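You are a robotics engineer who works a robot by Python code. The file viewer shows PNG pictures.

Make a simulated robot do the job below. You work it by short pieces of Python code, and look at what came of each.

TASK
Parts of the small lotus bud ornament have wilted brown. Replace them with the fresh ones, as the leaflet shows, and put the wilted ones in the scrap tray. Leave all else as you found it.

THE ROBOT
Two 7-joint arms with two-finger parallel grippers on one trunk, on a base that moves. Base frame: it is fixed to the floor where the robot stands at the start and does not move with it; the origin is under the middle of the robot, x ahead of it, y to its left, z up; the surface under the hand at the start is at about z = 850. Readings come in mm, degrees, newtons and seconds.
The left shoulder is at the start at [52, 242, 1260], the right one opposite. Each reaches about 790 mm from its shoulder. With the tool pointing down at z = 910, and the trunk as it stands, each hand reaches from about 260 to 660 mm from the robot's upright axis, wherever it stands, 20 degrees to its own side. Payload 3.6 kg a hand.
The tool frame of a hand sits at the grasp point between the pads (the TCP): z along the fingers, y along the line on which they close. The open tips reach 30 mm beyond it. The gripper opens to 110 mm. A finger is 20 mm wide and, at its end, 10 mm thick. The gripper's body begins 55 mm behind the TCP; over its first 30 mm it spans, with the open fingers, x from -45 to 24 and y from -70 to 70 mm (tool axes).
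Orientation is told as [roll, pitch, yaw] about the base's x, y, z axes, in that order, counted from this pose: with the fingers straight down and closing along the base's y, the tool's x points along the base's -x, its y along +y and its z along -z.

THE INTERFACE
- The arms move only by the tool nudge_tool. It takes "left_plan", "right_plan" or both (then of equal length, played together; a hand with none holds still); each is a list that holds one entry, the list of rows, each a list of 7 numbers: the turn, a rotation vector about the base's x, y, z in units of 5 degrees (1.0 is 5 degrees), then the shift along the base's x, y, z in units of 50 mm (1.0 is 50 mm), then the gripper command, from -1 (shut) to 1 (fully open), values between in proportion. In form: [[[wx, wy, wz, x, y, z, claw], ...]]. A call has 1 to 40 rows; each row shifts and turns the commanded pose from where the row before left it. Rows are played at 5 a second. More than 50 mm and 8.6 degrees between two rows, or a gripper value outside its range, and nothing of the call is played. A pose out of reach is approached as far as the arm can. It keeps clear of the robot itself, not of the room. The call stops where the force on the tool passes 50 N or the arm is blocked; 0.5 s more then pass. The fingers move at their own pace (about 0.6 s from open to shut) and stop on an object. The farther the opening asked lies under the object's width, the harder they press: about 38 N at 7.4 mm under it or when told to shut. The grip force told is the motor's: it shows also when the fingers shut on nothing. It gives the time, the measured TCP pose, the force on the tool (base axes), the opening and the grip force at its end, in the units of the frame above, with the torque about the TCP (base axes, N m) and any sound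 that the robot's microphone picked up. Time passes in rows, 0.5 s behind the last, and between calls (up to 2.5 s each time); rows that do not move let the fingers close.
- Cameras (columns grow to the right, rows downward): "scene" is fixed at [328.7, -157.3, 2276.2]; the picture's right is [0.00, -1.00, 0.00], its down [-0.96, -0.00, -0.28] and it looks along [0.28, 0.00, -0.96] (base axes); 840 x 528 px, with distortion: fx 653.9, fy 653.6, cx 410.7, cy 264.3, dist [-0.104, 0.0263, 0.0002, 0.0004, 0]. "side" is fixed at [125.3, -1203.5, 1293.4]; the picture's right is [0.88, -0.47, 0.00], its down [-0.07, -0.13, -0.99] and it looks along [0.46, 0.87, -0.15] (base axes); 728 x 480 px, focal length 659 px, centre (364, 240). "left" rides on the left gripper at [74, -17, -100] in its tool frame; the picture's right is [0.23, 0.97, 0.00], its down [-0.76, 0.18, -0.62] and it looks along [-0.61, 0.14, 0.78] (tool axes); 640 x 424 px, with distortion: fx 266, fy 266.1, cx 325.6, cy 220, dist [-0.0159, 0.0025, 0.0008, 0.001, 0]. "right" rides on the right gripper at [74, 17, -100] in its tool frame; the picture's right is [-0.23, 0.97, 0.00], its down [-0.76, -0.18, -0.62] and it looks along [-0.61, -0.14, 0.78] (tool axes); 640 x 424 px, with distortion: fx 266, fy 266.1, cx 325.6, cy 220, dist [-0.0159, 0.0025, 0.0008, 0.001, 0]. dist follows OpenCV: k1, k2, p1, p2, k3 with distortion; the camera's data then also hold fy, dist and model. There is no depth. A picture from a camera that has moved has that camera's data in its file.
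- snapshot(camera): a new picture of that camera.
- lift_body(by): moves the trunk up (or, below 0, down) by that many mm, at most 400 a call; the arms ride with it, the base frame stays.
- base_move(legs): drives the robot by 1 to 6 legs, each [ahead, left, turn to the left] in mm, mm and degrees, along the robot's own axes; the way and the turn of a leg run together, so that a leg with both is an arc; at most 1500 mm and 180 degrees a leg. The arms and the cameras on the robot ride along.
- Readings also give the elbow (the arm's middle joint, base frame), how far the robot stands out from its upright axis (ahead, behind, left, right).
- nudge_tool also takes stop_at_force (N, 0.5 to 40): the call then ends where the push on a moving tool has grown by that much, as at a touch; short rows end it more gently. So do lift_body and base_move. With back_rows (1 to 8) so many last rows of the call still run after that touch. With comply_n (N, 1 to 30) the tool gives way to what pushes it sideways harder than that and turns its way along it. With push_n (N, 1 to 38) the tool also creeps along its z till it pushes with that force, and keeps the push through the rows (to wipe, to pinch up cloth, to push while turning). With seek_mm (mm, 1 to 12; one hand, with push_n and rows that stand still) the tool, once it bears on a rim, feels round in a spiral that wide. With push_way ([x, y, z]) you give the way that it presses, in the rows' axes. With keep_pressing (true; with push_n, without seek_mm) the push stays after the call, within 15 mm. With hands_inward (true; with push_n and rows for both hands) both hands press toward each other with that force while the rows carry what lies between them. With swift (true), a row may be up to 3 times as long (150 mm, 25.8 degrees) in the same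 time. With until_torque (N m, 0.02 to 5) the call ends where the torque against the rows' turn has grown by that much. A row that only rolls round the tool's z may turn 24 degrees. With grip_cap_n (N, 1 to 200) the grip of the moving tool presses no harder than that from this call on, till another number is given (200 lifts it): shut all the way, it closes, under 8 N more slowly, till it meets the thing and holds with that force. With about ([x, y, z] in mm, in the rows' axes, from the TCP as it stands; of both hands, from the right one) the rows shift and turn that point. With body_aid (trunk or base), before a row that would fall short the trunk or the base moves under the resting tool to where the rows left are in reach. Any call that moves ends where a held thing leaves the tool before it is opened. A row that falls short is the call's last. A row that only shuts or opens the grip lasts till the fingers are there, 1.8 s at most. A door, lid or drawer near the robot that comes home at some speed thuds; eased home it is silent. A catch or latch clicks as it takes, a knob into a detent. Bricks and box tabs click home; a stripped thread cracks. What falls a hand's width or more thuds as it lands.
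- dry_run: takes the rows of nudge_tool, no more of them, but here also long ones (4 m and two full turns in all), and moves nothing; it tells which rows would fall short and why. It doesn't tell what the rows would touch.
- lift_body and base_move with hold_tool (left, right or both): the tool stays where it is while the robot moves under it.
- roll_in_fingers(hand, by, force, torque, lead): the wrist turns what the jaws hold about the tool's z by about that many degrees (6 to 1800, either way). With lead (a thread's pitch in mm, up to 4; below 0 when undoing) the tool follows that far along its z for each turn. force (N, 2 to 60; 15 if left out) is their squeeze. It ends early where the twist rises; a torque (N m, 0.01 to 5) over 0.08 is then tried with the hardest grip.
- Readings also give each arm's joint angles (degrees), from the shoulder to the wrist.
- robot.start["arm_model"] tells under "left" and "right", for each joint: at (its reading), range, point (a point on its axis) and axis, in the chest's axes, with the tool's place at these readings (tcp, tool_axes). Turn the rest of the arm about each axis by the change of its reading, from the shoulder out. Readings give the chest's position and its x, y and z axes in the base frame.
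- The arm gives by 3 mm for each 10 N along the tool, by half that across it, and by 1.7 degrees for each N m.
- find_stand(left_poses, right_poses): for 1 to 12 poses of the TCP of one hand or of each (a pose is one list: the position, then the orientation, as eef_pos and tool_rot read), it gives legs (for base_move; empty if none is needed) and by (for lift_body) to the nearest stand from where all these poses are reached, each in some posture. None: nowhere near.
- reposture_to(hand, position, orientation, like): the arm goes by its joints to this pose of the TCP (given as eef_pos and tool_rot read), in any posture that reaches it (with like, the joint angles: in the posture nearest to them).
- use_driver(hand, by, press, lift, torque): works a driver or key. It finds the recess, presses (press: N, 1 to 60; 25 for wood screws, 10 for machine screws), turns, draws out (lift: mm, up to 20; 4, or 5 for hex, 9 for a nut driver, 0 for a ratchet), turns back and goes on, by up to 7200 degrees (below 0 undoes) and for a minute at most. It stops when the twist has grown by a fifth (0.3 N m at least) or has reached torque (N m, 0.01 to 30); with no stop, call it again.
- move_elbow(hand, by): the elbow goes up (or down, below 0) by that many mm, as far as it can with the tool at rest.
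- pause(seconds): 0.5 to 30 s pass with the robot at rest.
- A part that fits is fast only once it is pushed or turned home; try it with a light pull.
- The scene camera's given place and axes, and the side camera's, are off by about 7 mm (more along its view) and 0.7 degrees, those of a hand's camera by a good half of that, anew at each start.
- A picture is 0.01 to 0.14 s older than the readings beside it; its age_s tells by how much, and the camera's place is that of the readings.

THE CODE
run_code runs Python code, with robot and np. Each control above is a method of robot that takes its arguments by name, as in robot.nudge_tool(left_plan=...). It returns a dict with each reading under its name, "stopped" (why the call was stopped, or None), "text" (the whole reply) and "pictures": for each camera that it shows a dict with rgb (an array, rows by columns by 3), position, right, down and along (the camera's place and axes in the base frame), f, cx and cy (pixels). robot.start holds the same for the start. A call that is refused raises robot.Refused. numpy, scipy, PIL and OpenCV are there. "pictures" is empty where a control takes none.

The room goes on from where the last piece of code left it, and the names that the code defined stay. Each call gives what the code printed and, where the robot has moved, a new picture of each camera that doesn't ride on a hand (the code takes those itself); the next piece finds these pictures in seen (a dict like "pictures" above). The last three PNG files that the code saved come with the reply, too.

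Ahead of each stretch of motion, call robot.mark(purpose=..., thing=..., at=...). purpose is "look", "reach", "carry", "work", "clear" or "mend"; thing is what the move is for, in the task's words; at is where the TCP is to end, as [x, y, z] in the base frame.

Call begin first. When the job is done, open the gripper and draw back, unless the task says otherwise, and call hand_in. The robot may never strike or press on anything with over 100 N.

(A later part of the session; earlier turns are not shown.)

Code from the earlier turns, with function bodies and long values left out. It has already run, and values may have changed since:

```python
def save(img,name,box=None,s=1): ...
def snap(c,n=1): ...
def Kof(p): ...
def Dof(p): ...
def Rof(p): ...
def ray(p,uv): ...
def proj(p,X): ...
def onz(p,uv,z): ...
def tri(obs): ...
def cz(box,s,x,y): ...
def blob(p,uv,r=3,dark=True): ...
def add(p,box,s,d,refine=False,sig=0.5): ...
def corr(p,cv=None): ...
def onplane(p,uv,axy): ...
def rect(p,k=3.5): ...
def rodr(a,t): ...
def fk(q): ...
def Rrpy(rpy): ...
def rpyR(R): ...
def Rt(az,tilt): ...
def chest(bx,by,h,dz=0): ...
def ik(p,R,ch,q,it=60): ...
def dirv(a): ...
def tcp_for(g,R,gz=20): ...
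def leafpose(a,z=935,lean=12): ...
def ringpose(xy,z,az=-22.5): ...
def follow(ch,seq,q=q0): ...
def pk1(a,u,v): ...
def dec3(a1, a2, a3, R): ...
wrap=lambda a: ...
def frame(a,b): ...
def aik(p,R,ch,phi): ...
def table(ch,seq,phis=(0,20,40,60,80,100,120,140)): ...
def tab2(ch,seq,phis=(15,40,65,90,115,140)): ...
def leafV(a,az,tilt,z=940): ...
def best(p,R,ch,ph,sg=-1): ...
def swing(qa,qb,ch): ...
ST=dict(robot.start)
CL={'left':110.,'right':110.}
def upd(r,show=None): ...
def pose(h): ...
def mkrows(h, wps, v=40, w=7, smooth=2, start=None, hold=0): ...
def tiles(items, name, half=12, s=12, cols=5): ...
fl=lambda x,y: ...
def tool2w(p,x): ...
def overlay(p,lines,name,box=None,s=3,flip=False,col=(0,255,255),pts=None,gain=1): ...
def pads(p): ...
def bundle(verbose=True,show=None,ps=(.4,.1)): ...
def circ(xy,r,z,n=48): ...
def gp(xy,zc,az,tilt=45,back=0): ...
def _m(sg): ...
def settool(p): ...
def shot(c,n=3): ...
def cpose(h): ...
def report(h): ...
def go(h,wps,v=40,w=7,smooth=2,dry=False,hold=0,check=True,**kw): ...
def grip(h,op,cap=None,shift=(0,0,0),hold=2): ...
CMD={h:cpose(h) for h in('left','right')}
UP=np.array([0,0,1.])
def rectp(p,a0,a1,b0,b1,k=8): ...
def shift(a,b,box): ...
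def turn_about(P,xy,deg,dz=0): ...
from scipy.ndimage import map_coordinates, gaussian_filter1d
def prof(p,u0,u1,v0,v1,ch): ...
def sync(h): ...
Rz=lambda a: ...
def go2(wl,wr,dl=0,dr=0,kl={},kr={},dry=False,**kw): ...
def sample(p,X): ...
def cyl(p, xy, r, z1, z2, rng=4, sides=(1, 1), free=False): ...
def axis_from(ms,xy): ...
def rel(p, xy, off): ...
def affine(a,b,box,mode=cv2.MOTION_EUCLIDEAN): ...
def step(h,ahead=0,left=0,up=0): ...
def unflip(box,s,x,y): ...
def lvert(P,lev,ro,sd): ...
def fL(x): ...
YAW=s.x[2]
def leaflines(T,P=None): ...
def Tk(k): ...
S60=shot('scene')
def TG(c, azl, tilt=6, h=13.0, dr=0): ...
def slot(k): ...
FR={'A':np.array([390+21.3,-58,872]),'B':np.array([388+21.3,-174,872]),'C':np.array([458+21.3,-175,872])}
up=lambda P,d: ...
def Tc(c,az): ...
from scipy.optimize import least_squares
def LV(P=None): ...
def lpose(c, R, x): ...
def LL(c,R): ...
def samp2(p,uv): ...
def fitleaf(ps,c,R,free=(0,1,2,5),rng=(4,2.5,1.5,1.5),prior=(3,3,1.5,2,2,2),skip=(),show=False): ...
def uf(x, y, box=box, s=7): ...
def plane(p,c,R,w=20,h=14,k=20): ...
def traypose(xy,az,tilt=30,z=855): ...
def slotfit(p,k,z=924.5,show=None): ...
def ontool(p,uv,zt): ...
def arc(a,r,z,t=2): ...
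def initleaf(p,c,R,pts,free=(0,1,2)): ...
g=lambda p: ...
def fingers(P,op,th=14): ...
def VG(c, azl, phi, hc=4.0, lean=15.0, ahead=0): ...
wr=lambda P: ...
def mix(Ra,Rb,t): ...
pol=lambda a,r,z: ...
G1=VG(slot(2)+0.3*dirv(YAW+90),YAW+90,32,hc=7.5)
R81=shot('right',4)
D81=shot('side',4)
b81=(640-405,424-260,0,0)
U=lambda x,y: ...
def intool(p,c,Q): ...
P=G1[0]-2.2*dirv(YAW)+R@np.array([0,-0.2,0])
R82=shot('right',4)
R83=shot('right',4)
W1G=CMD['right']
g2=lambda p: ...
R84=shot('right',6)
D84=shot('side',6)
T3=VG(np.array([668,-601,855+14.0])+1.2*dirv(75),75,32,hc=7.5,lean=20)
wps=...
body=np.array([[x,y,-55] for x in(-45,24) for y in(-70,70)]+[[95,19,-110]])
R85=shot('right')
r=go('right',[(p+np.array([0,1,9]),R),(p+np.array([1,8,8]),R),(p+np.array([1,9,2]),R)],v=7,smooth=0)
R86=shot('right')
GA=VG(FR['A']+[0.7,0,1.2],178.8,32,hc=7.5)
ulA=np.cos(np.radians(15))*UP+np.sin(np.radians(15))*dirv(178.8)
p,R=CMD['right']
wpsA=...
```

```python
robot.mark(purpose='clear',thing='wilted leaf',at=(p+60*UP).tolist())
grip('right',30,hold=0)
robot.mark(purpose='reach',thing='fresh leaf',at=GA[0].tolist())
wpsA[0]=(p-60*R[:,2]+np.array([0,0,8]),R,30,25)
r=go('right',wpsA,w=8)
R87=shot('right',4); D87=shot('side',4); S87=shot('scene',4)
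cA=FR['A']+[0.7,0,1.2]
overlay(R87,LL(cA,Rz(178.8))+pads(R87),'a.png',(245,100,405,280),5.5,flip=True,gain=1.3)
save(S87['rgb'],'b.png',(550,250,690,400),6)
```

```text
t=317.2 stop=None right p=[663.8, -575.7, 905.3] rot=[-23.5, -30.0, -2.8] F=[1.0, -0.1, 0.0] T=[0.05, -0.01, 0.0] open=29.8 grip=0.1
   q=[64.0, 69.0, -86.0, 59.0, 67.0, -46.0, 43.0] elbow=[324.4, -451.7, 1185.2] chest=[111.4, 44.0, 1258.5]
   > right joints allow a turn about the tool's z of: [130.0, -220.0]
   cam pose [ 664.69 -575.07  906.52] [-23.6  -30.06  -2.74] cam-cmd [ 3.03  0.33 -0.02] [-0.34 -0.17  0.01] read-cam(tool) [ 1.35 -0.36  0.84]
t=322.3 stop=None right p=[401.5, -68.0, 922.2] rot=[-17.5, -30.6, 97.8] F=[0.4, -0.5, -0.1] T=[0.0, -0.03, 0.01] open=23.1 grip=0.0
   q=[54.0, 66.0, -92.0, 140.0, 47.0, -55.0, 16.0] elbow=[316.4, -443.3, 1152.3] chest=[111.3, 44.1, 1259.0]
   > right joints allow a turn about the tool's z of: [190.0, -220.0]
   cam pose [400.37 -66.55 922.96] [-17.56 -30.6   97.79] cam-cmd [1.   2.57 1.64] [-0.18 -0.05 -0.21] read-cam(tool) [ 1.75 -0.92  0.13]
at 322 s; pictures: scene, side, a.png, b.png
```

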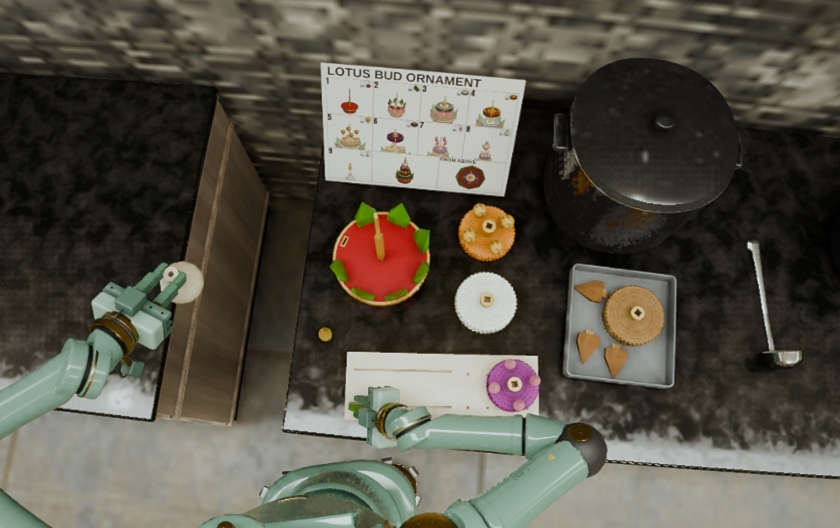

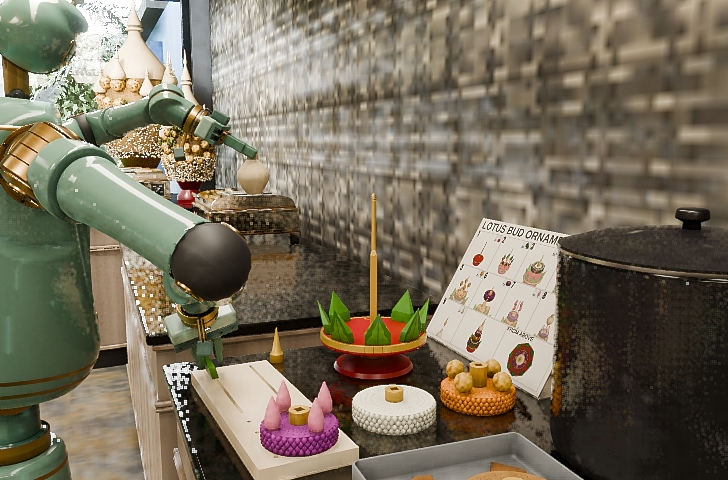

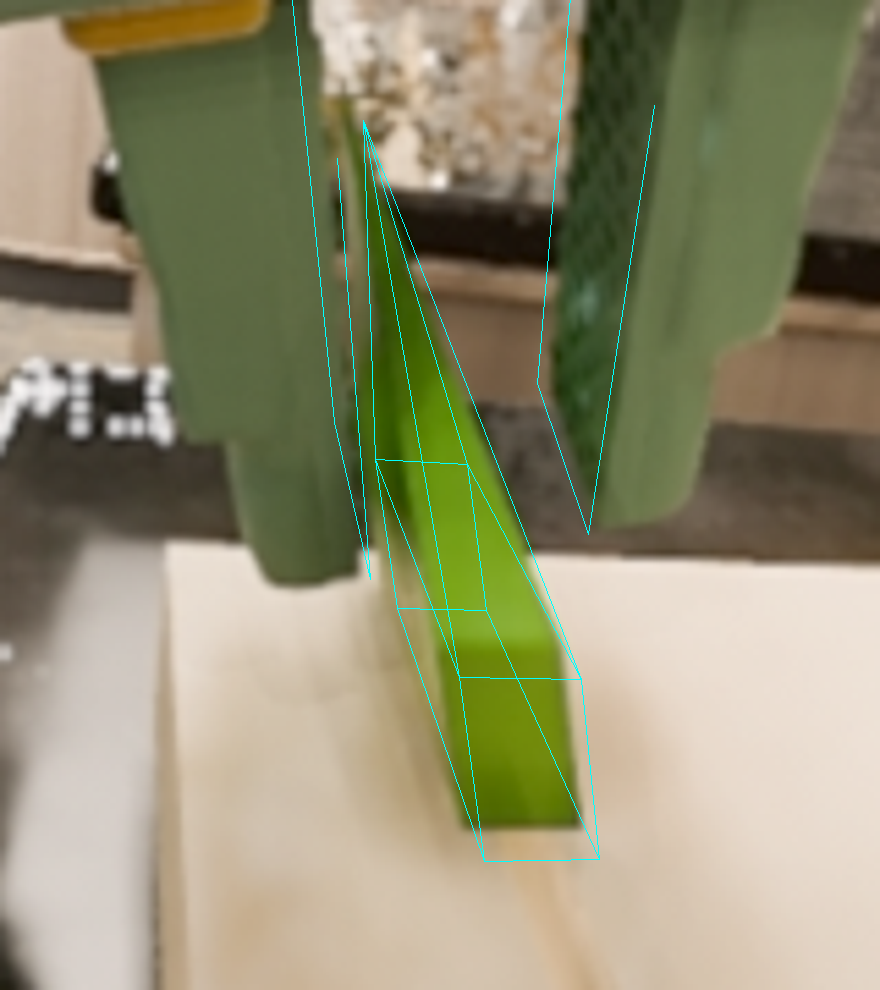

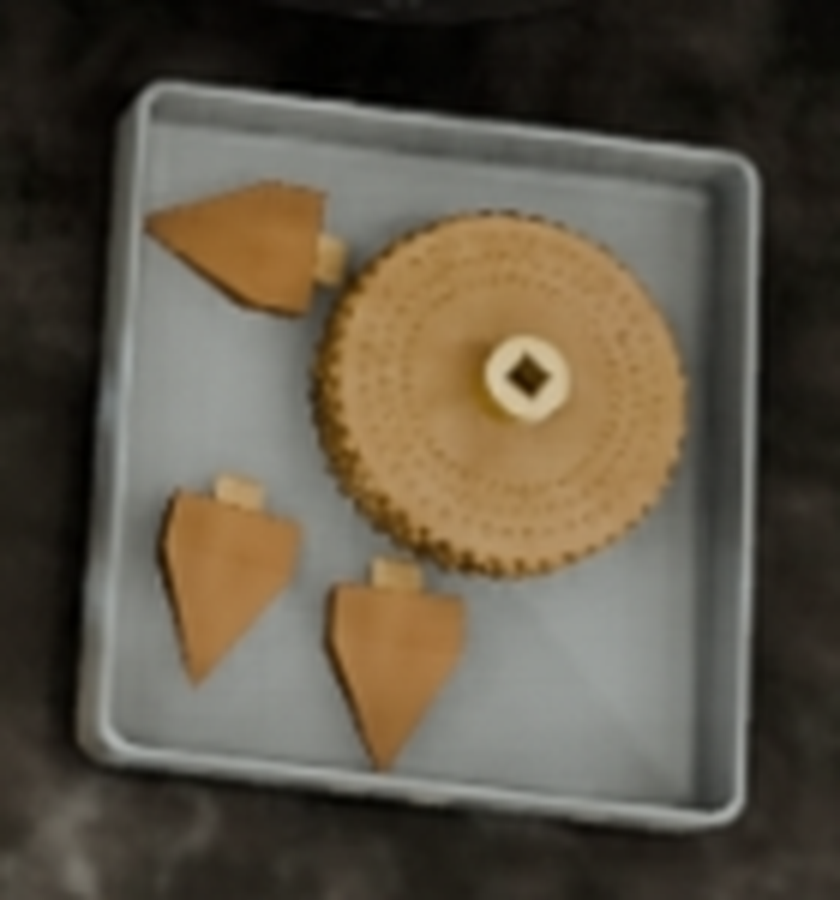

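```python
def faceV(p,c,Q):
    # near side face of the leaf: its four edges in the picture, on the plane 24 mm behind the middle
    u=Q@np.array([np.sin(np.radians(15)),0,np.cos(np.radians(15))]); er=Q[:,0]; o=c+24*Q[:,1]
    a=np.arange(-11,11,0.05); b=np.arange(-6,27,0.05)
    I=sample(p,o+b[:,None,None]*u+a[None,:,None]*er)
    def edge(prof,s,lo,hi):
        d=np.linalg.norm(gaussian_filter1d(prof,5,axis=0,order=1),axis=1); m=(s>lo)&(s<hi); return s[m][d[m].argmax()]
    e=[(edge(I[(b>x)&(b<y)].mean(0),a,-8.5,-3.5),edge(I[(b>x)&(b<y)].mean(0),a,3.5,8)) for x,y in((3,8),(12,17))]
    col=I[:,abs(a)<3.5].mean(1); hb=edge(col,b,-4,4); hs=edge(col,b,16,25)
    print('  inner/outer',np.round(e,2).tolist(),'bottom',round(hb,2),'shoulder',round(hs,2))
    return e,hb,hs
def inV(p,c,Q,it=2):
    c=np.array(c,float)
    for _ in range(it):
        e,hb,hs=faceV(p,c,Q); u=Q@np.array([np.sin(np.radians(15)),0,np.cos(np.radians(15))])
        X=c+24*Q[:,1]+hb*u+(np.mean([x[0] for x in e])+6)*Q[:,0]; o=corr(p)['position']; X=o+(X-o)*(c[2]-o[2])/(X[2]-o[2]); c=X-24*Q[:,1]
    faceV(p,c,Q); print('c',c,'in tool',p['R'].T@(c-p['tcp'])); return c
for p_ in (R81,R82,R83): inV(p_,slot(2),Rz(YAW+90))
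b87=(640-405,424-280,0,0); U=lambda x,y: uf(x,y,b87,5.5)
c,Q=initleaf(R87,cA,Rz(178.8),[(8,U(343,92)),(2,U(465,828)),(0,U(582,826)),(4,U(558,642)),(6,U(437,642))],free=(0,1))
c87=inV(R87,c,Rz(178.8))
```

```text
inner/outer [[-6.5, 7.0], [-6.85, 7.95]] bottom -1.65 shoulder 20.3
  inner/outer [[-5.75, 7.45], [-6.1, 7.95]] bottom 0.05 shoulder 21.55
  inner/outer [[-5.8, 7.35], [-6.15, 7.95]] bottom -0.0 shoulder 21.55
c [756.7  -18.53 924.3 ] in tool [23.92 -0.25 53.24]
  inner/outer [[-5.5, 7.95], [-5.25, 5.9]] bottom -0.2 shoulder 21.65
  inner/outer [[-6.1, 7.65], [-5.85, 5.25]] bottom -0.0 shoulder 21.85
  inner/outer [[-6.15, 7.65], [-5.85, 5.25]] bottom -0.0 shoulder 21.85
c [758.48 -18.31 924.3 ] in tool [11.2  -0.63 38.61]
  inner/outer [[-5.8, 7.95], [-5.85, 5.45]] bottom -1.95 shoulder 20.15
  inner/outer [[-5.8, 7.45], [-5.85, 5.2]] bottom -0.0 shoulder 21.55
  inner/outer [[-5.95, 7.3], [-6.0, 5.05]] bottom -0.0 shoulder 21.55
c [756.27 -17.08 924.3 ] in tool [12.71  0.61 35.62]
init [ 0.7  -5.52  0.    0.    0.    0.  ] [-0.8 -3.1  0.2  0.9  1.1  0.7  0.2 -0.9 -0.4 -0.4  0.1 -0.6]
  inner/outer [[-6.15, 6.45], [-6.05, 6.1]] bottom -0.55 shoulder 20.9
  inner/outer [[-6.0, 6.55], [-5.9, 6.15]] bottom -0.0 shoulder 21.3
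  inner/outer [[-6.05, 6.5], [-5.95, 6.1]] bottom -0.0 shoulder 21.35
c [411.82 -53.16 873.2 ] in tool [15.25  2.18 50.49]
at 322 s; pictures: none, as the robot has not moved
```

```python
def rt(p,uv):
    o,d=ray(corr(p),uv); return p['R'].T@(o-p['tcp']),p['R'].T@d/np.linalg.norm(d)
def feats(p,c,Q):
    e,hb,hs=faceV(p,c,Q); u=Q@np.array([np.sin(np.radians(15)),0,np.cos(np.radians(15))]); q=corr(p)
    return [proj(q,c+24*Q[:,1]+h*u+(x[0]+6)*Q[:,0])[0] for h,x in((hb,e[0]),(hs,e[1]))]
tips={'81':(R81,uf(463,92,b81,6.5)),'82':(R82,uf(182,30,(640-375,424-290),5)),'87':(R87,uf(343,92,b87,5.5))}
tiles([(p_,uv,k) for k,(p_,uv) in tips.items()],'a.png',half=14,s=16,cols=3)
S=S60; overlay(S,LL(np.array([411.8,-58,873.2]),Rz(178.8))+LL(np.array([409.8,-174,873.2]),Rz(178.8)),'b.png',(340,392,435,422),14)
```

```text
at 322 s; pictures: a.png, b.png
```

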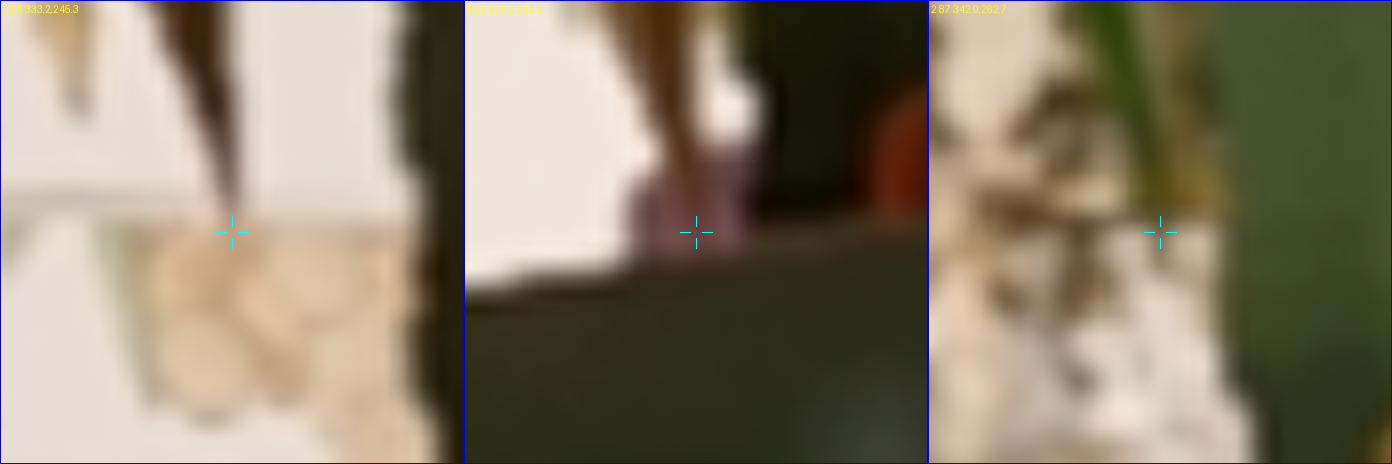

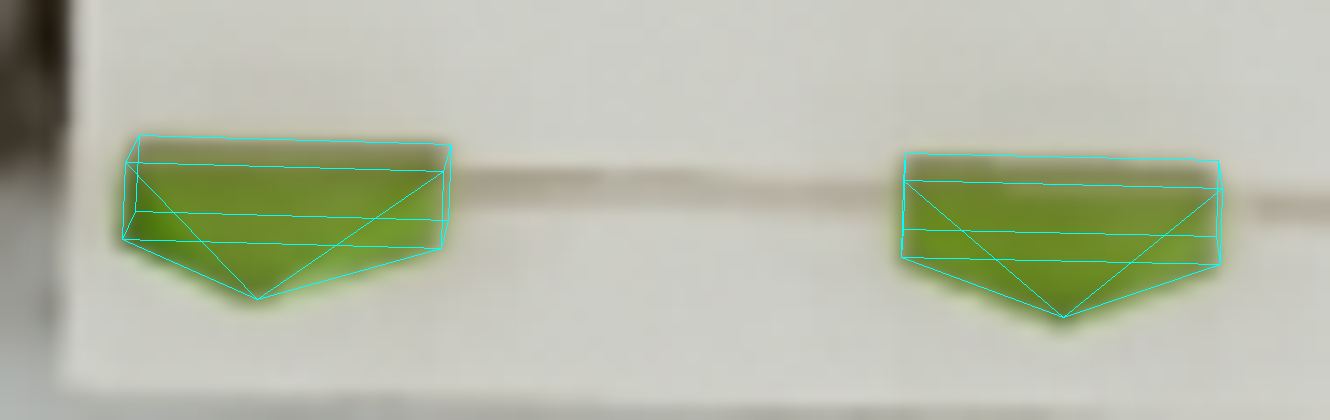

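```python
def solveV(p,c,Q,tipuv,H=64.5):
    fb,fs=feats(p,c,Q); q=corr(p)
    pts=[(np.array([0,24,0.]),fb),(np.array([21.3,0,H]),tipuv)]
    s=least_squares(lambda x:np.concatenate([proj(q,c+Q@(x+X))[0]-uv for X,uv in pts]),np.zeros(3))
    c2=c+Q@s.x; print('   ',np.round(c2,1),'tool',p['R'].T@(c2-p['tcp']),np.round(s.fun,1)); return c2
for H in (63.4,65):
    solveV(R81,np.array([756.7,-18.53,924.3]),Rz(YAW+90),tips['81'][1],H)
    solveV(R82,np.array([758.48,-18.31,924.3]),Rz(YAW+90),tips['82'][1],H)
    solveV(R87,c87,Rz(178.8),tips['87'][1]+[0,0.5],H)
```

```text
inner/outer [[-5.8, 7.35], [-6.15, 7.95]] bottom -0.0 shoulder 21.55
    [756.8 -18.4 924.3] tool [23.89 -0.1  53.19] [-0.1  0.   0.1 -0. ]
  inner/outer [[-6.15, 7.65], [-5.85, 5.25]] bottom -0.0 shoulder 21.85
    [758.5 -18.4 924.2] tool [11.21 -0.66 38.69] [ 0.2 -0.1 -0.2  0.1]
  inner/outer [[-6.05, 6.5], [-5.95, 6.1]] bottom -0.0 shoulder 21.35
    [410.6 -56.2 875.6] tool [16.53  2.65 46.67] [-0.  0.  0. -0.]
  inner/outer [[-5.8, 7.35], [-6.15, 7.95]] bottom -0.0 shoulder 21.55
    [758.6 -19.9 922.3] tool [23.09 -0.25 56.18] [ 0.5 -0.1 -0.5  0.1]
  inner/outer [[-6.15, 7.65], [-5.85, 5.25]] bottom -0.0 shoulder 21.85
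    [760.5 -20.  922.6] tool [10.1  -0.85 41.5 ] [ 0.8 -0.2 -0.8  0.2]
  inner/outer [[-6.05, 6.5], [-5.95, 6.1]] bottom -0.0 shoulder 21.35
    [411.3 -53.9 873.7] tool [15.56  2.53 49.58] [ 0.5 -0.1 -0.5  0.1]
at 322 s; pictures: none, as the robot has not moved
```

```python
p,R=CMD['right']
d=R87['R']@np.array([4.5,2.3,10.3]); print(d)
r=go('right',[(p+d,R,19)],v=5,smooth=0,stop_at_force=3)
assert not r['stopped']
R88=shot('right',4)
c88=inV(R88,np.array([411,-55,874.5]),Rz(178.8))
y=(R88['R'].T@(c88-R88['tcp']))[1]
if abs(y)<1.2:
    r=grip('right',0,cap=25,hold=2)
R89=shot('right',4)
save(np.hstack([g2(R82),g2(R88),g2(R83),g2(R89)]),'a.png',s=4)
```

```text
[  0.71   1.59 -11.34]
t=323.3 stop=None right p=[402.2, -67.2, 911.5] rot=[-17.5, -30.5, 97.8] F=[0.4, -0.2, 0.3] T=[-0.02, 0.01, -0.02] open=19.0 grip=0.0
   q=[52.0, 64.0, -92.0, 138.0, 45.0, -54.0, 16.0] elbow=[319.2, -440.4, 1149.1] chest=[111.3, 44.1, 1259.0]
   > right joints allow a turn about the tool's z of: [200.0, -230.0]
   cam pose [401.49 -66.32 911.16] [-17.48 -30.58  97.66] cam-cmd [1.42 1.22 1.18] [-0.21  0.02 -0.29] read-cam(tool) [ 0.66 -0.79 -0.57]
  inner/outer [[-6.15, 6.85], [-6.0, 6.05]] bottom -1.65 shoulder 19.95
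  inner/outer [[-5.95, 6.6], [-5.85, 6.0]] bottom -0.0 shoulder 21.15
  inner/outer [[-6.05, 6.5], [-5.95, 5.9]] bottom -0.0 shoulder 21.15
c [410.46 -57.36 874.5 ] in tool [12.04  1.04 36.86]
t=324.8 stop=None right p=[401.9, -67.6, 912.0] rot=[-17.6, -30.6, 97.9] F=[-2.5, 0.5, 1.2] T=[-0.01, 0.04, -0.01] open=10.6 grip=20.2
   q=[52.0, 65.0, -92.0, 138.0, 45.0, -53.0, 15.0] elbow=[319.3, -445.7, 1147.3] chest=[111.0, 44.1, 1259.0]
   > right joints allow a turn about the tool's z of: [200.0, -230.0]
   cam pose [401.12 -66.73 911.69] [-17.59 -30.6   97.84] cam-cmd [1.05 0.81 1.71] [-0.17 -0.08 -0.18] read-cam(tool) [ 0.68 -0.85 -0.53]
at 325 s; pictures: scene, side, a.png
```

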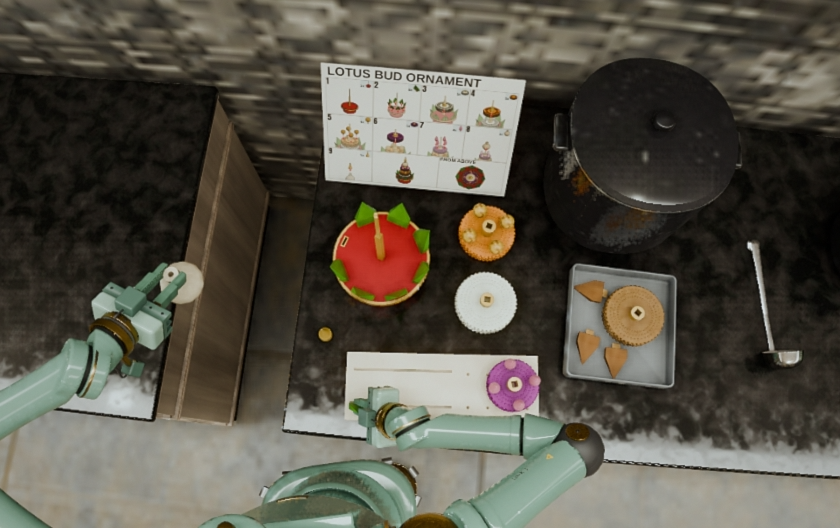

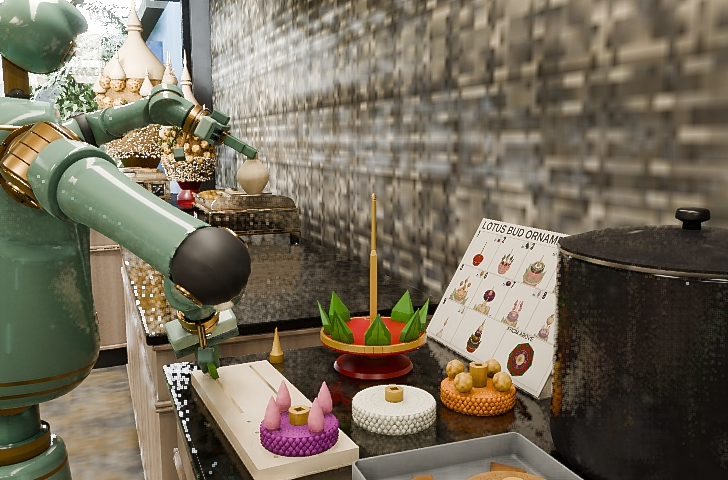

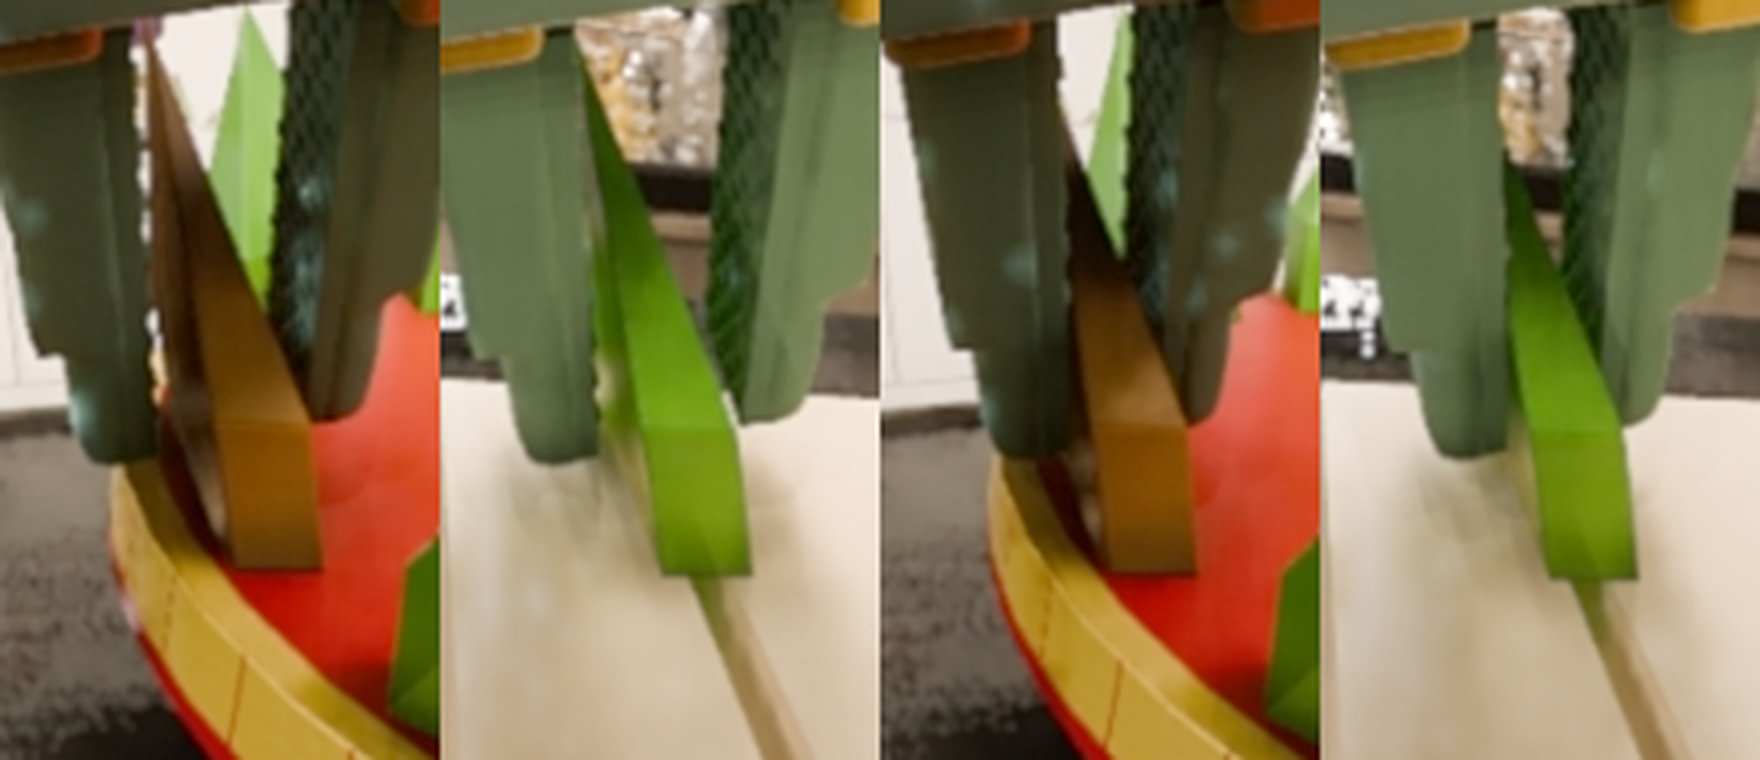

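```python
p,R=CMD['right']; P,Q=W1G
robot.mark(purpose='carry',thing='fresh leaf',at=P.tolist())
wps=[(p+19*UP,R,None,7),(p+np.array([22,3,42]),mix(R,Q,0.04),None,20),(np.array([535,-35,1035]),mix(R,Q,0.5),None,35),(pol(128,122,1060),mix(R,Q,0.9),None,35),(pol(92,108,1060),Q,None,35),(P+np.array([-8,6,80]),Q,None,30),(P+np.array([0,0,50]),Q,None,20),(P+24*UP,Q,None,10)]
r=go('right',wps,w=8)
R90=shot('right',6); D90=shot('side',6)
g3=lambda p:(255*(p['rgb']/255)**0.75)[::-1,::-1][232:312,275:345]
save(np.hstack([g3(R84),g3(R90)]),'a.png',s=12)
save(np.hstack([D84['rgb'][285:328,350:390],D90['rgb'][285:328,350:390]]),'b.png',s=20)
```

```text
t=330.4 stop=None right p=[752.2, -4.1, 985.5] rot=[-17.8, -30.8, -14.8] F=[0.5, 0.7, -0.1] T=[-0.02, 0.01, 0.0] open=10.6 grip=20.5
   q=[81.0, -2.0, -84.0, 36.0, 74.0, -104.0, 102.0] elbow=[460.6, -108.5, 1182.8] chest=[112.0, 45.2, 1257.5]
   > right joints allow a turn about the tool's z of: [70.0, -270.0]
   cam pose [751.74  -5.2  984.7 ] [-17.81 -30.84 -14.73] cam-cmd [ 1.69 -0.68 -0.18] [-0.24  0.01 -0.13] read-cam(tool) [-0.56  0.94 -0.93]
at 330 s; pictures: scene, side, a.png, b.png
```

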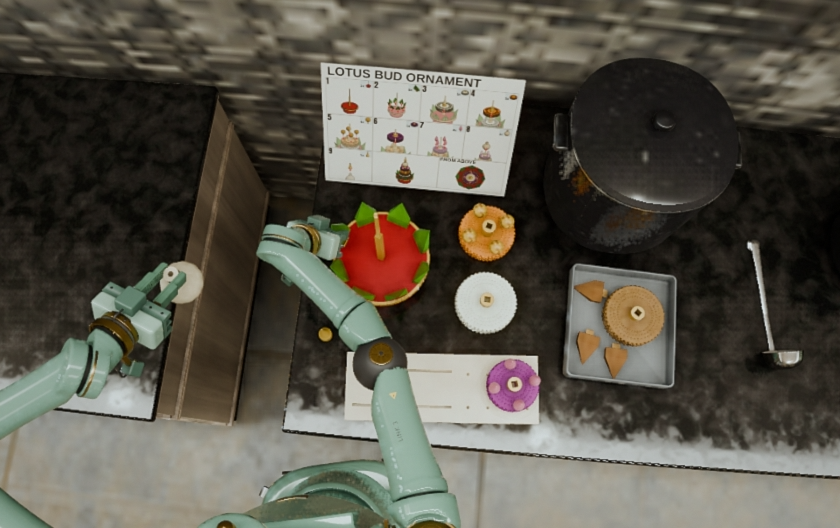

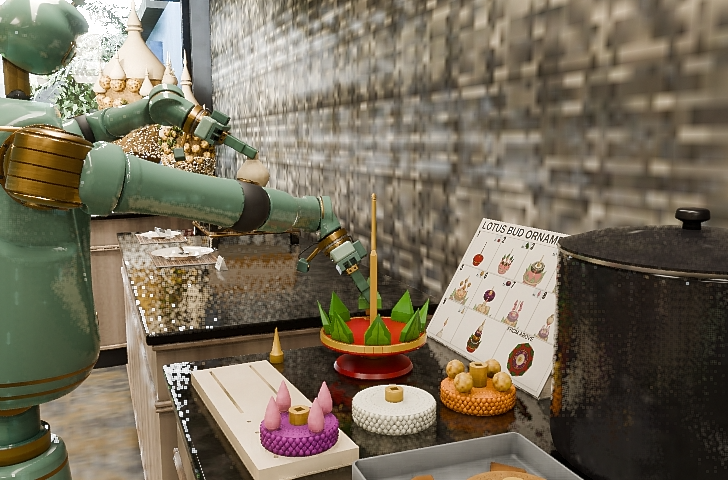

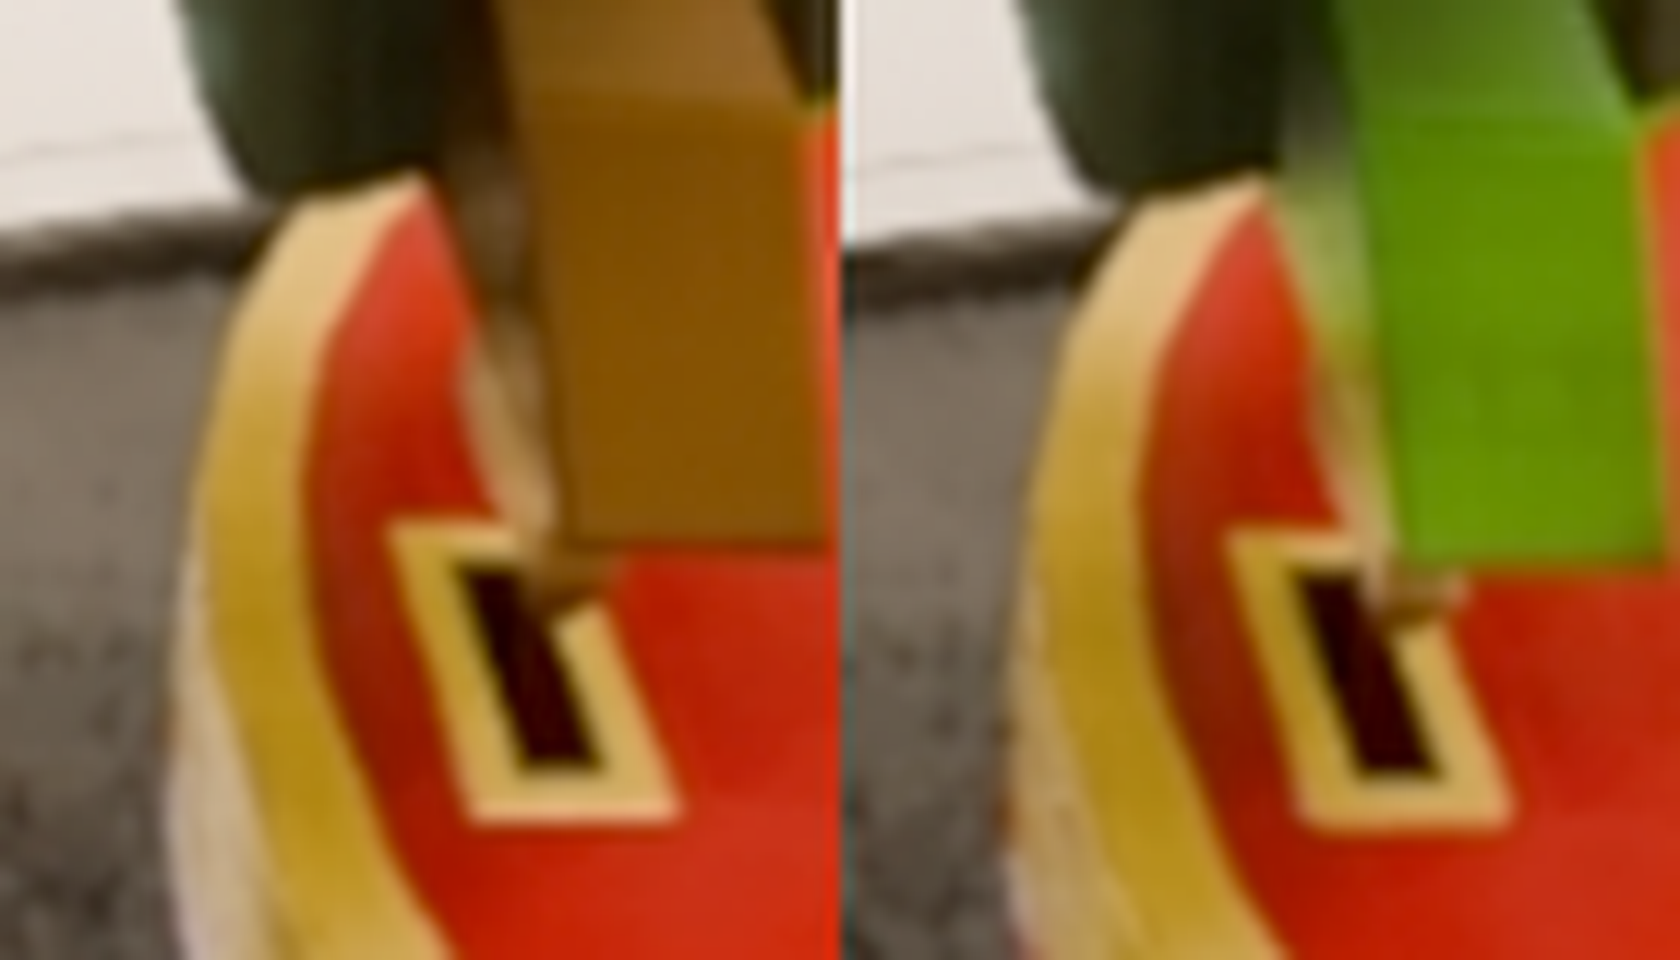

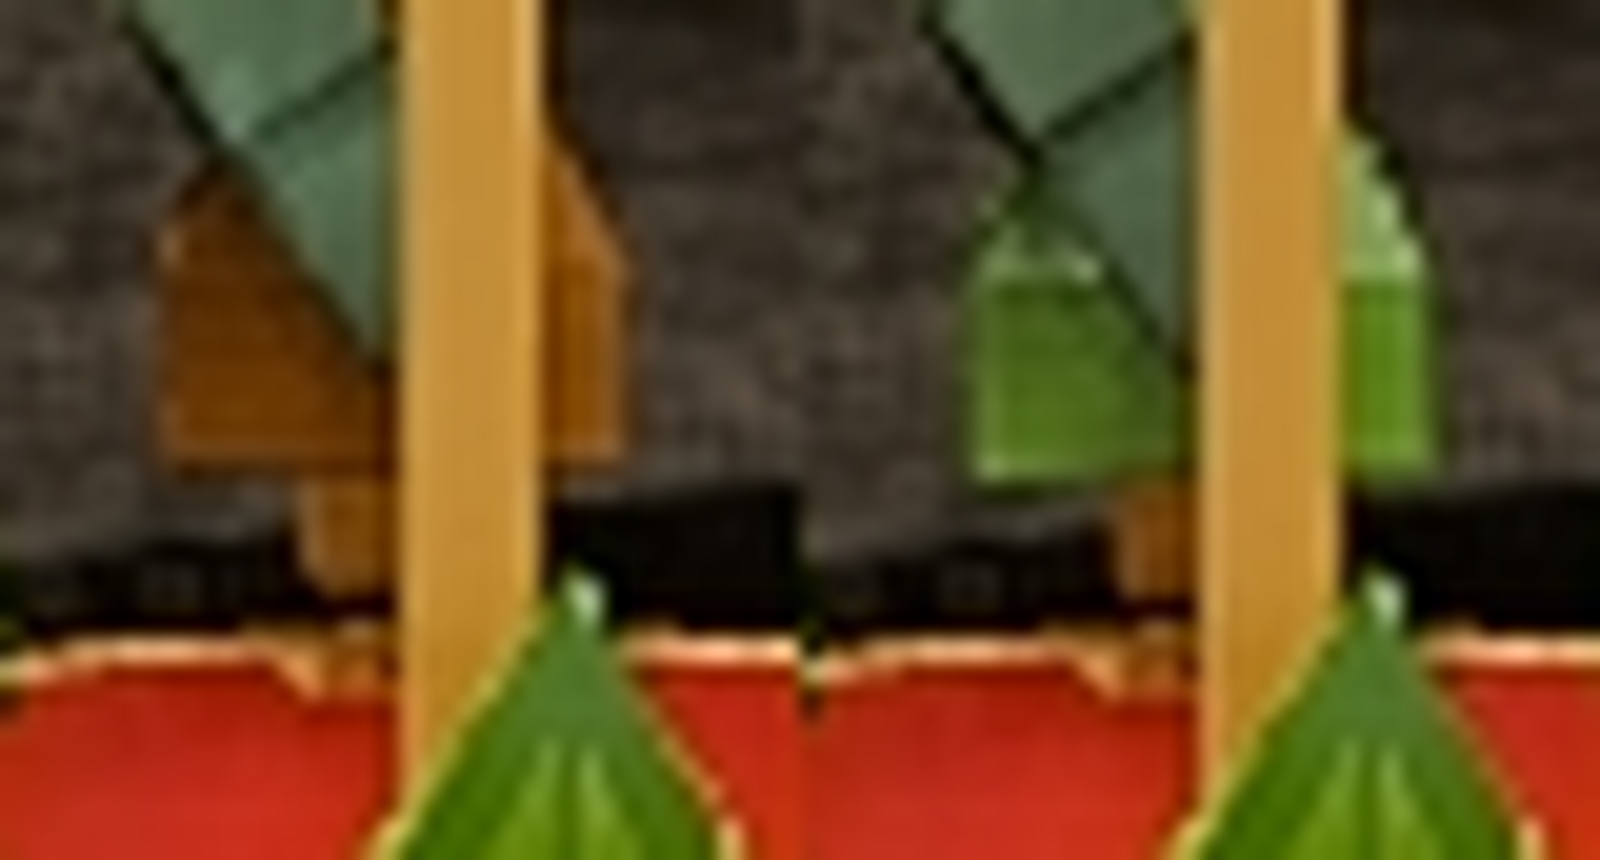

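```python
def sideV(p,dz):
    Q=Rz(YAW+90); u=Q@np.array([np.sin(np.radians(15)),0,np.cos(np.radians(15))]); o=slot(2)+dz*UP-6*Q[:,0]
    a=np.arange(-32,32,0.1); b=np.arange(-20,26,0.1)
    I=sample(p,o+b[:,None,None]*u-a[None,:,None]*Q[:,1])
    def edge(prof,s,lo,hi):
        d=np.linalg.norm(gaussian_filter1d(prof,12,axis=0,order=1),axis=1); m=(s>lo)&(s<hi); return round(s[m][d[m].argmax()],2)
    pr=I[(b>6)&(b<17)].mean(0); l,r_=edge(pr,a,-28,-19),edge(pr,a,19,28)
    tb=edge(I[(b>-10)&(b<-5)].mean(0),a,-14,-5)
    print('left,right',l,r_,'mid',round((l+r_)/2,2),'tab rear',tb,'bottom',edge(I[:,(a>-21)&(a<-13)].mean(1),b,-4,4),edge(I[:,(a>17)&(a<22)].mean(1),b,-4,4))
sideV(D81,0); sideV(D84,24); sideV(D90,23)
print(shift(R84,R90,(305,122,322,142)) if 0 else '')
for p_ in (R84,R90):
    c=np.r_[slot(2)[:2],924.3]; Q=Rz(YAW+90); a=np.arange(-18,18,0.05); b=np.arange(-10,10,0.05)
    I=sample(p_,c+b[:,None,None]*Q[:,0]+a[None,:,None]*Q[:,1])[...,1]
    def ed(prof,s,lo,hi,sg):
        d=sg*gaussian_filter1d(prof,6,order=1); m=(s>lo)&(s<hi); return round(s[m][d[m].argmax()],2)
    pr=I[:,(a>4)&(a<9)].mean(1); e1,e2=ed(pr,b,-9,-2,1),ed(pr,b,2,9,-1); n=ed(I[abs(b-(e1+e2)/2)<3].mean(0),a,9,17,-1)
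    s=c+Q@np.array([(e1+e2)/2,n-12.2,0]); print(e1,e2,n,'slot in tool',p_['R'].T@(s-p_['tcp']),'world rel',Q.T@(s-p_['tcp']))
```

```text
left,right -25.8 23.2 mid -1.3 tab rear -5.1 bottom -1.0 3.2
left,right -26.7 21.6 mid -2.55 tab rear -12.7 bottom 0.7 -4.0
left,right -25.4 21.9 mid -1.75 tab rear -11.0 bottom -0.3 -1.7

-4.85 5.5 12.1 slot in tool [22.95  4.88 57.64] world rel [-11.13 -10.72 -60.28]
-6.35 3.9 13.15 slot in tool [23.32  5.09 57.62] world rel [-11.18 -10.83 -60.4 ]
at 330 s; pictures: none, as the robot has not moved
```

```python
Q=Rz(YAW+90)
def rad(p,xy,lat,z=None):
    o,d=ray(corr(p),uf(*xy,box=(275,232),s=12)); o=Q.T@(o-slot(2)); d=Q.T@d
    return o+d*(lat-o[1])/d[1] if z is None else o+d*(z-o[2])/d[2]
for p_,hole,tab,face in((R84,(563,772),[(528,585),(556,618),(615,570)],[(570,548),(825,545)]),(R90,(1402-840,780),[(1368-840,590),(1402-840,630),(1462-840,595)],[(1405-840,570),(1665-840,568)])):
    h=rad(p_,hole,0,z=0.0); print('hole near edge',h,'tab',[np.round(rad(p_,t,h[1])-h,1) for t in tab],'face',[np.round(rad(p_,t,h[1]+15)-h,1) for t in face])
L=[np.array([slot(2)+Q@np.array([-1.2+x,10.05+0,z]) for z in (0,24)]) for x in(-2,2)]
overlay(R90,L,'a.png',(295,112,365,192),12,flip=True,gain=1.4)
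```

```text
hole near edge [0.33 8.55 0.  ] tab [array([ 3.3,  0. , 10.7]), array([ 1.7, -0. ,  8.8]), array([-0.8,  0. , 11.5])] face [array([ 6.5, 15. , 22.8]), array([-4.7, 15. , 23. ])]
hole near edge [-1.27  9.66  0.  ] tab [array([ 3.3,  0. , 10.7]), array([1.3, 0. , 8.5]), array([-1.4,  0. , 10.5])] face [array([ 6.6, 15. , 21.9]), array([-4.9, 15. , 22.1])]
at 330 s; pictures: a.png
```

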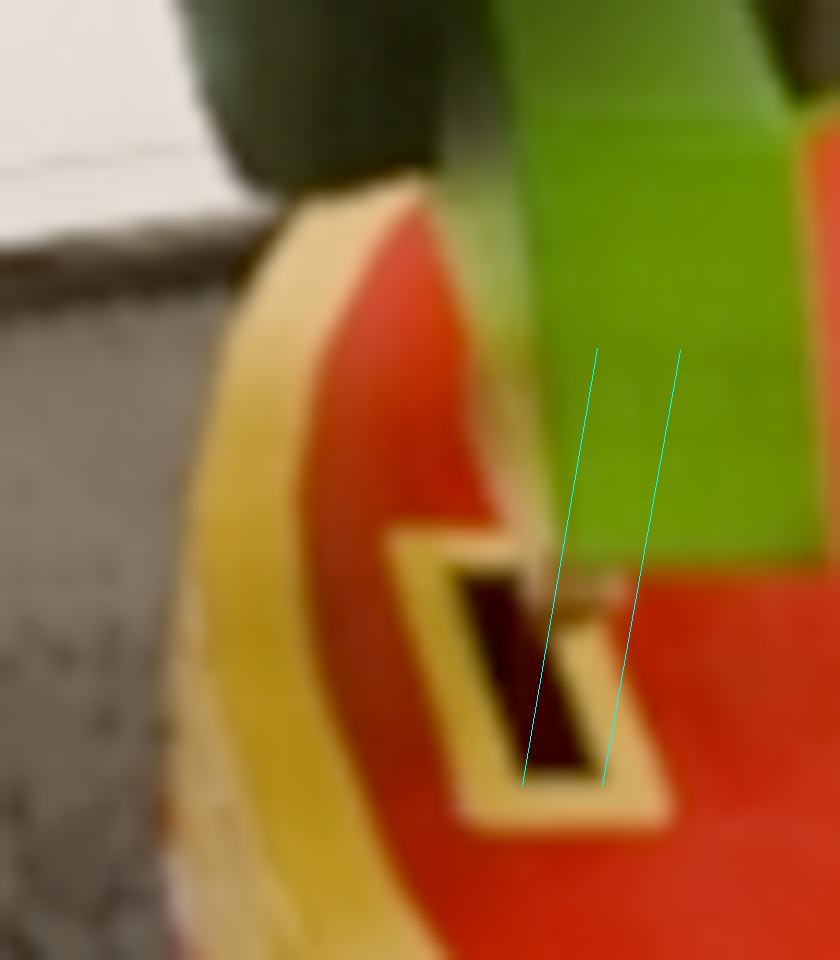

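```python
p,R=CMD['right']
p1=p-0.7*dirv(YAW+90)-6*UP
robot.mark(purpose='work',thing='fresh leaf',at=(p1-17*UP).tolist())
r=go('right',[(p1,R,None,3),(p1-22*UP,R,None,2.2)],smooth=0,stop_at_force=6)
R91=shot('right',4); D91=shot('side',4)
save(np.hstack([g2(R83),g2(R91)]),'a.png',s=5)
save(np.hstack([D81['rgb'][285:328,350:390],D91['rgb'][285:328,350:390]]),'b.png',s=20); sideV(D91,0)
```

```text
t=333.6 stop=stopped in row 13 (right hand): the force on the tool changed by as much as was asked; the commanded pose now lies on the row's line, as far along as the tool got right p=[751.4, -4.9, 963.4] rot=[-17.7, -30.9, -14.8] F=[0.9, -1.1, 3.0] T=[-0.08, 0.0, 0.02] open=10.6 grip=20.2
   q=[79.0, -4.0, -84.0, 32.0, 71.0, -99.0, 100.0] elbow=[457.4, -100.9, 1177.1] chest=[111.8, 45.0, 1257.4]
   > right joints allow a turn about the tool's z of: [70.0, -270.0]
   > stopped in row 13 (right hand): the force on the tool changed by as much as was asked; the commanded pose now lies on the row's line, as far along as the tool got
   cam pose [750.96  -5.22 962.3 ] [-17.7  -30.94 -14.83] cam-cmd [0. 0. 0.] [0. 0. 0.] read-cam(tool) [-0.86  0.17 -0.86]
left,right -25.6 21.7 mid -1.95 tab rear -5.3 bottom -1.1 3.6
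at 334 s; pictures: scene, side, a.png, b.png
```

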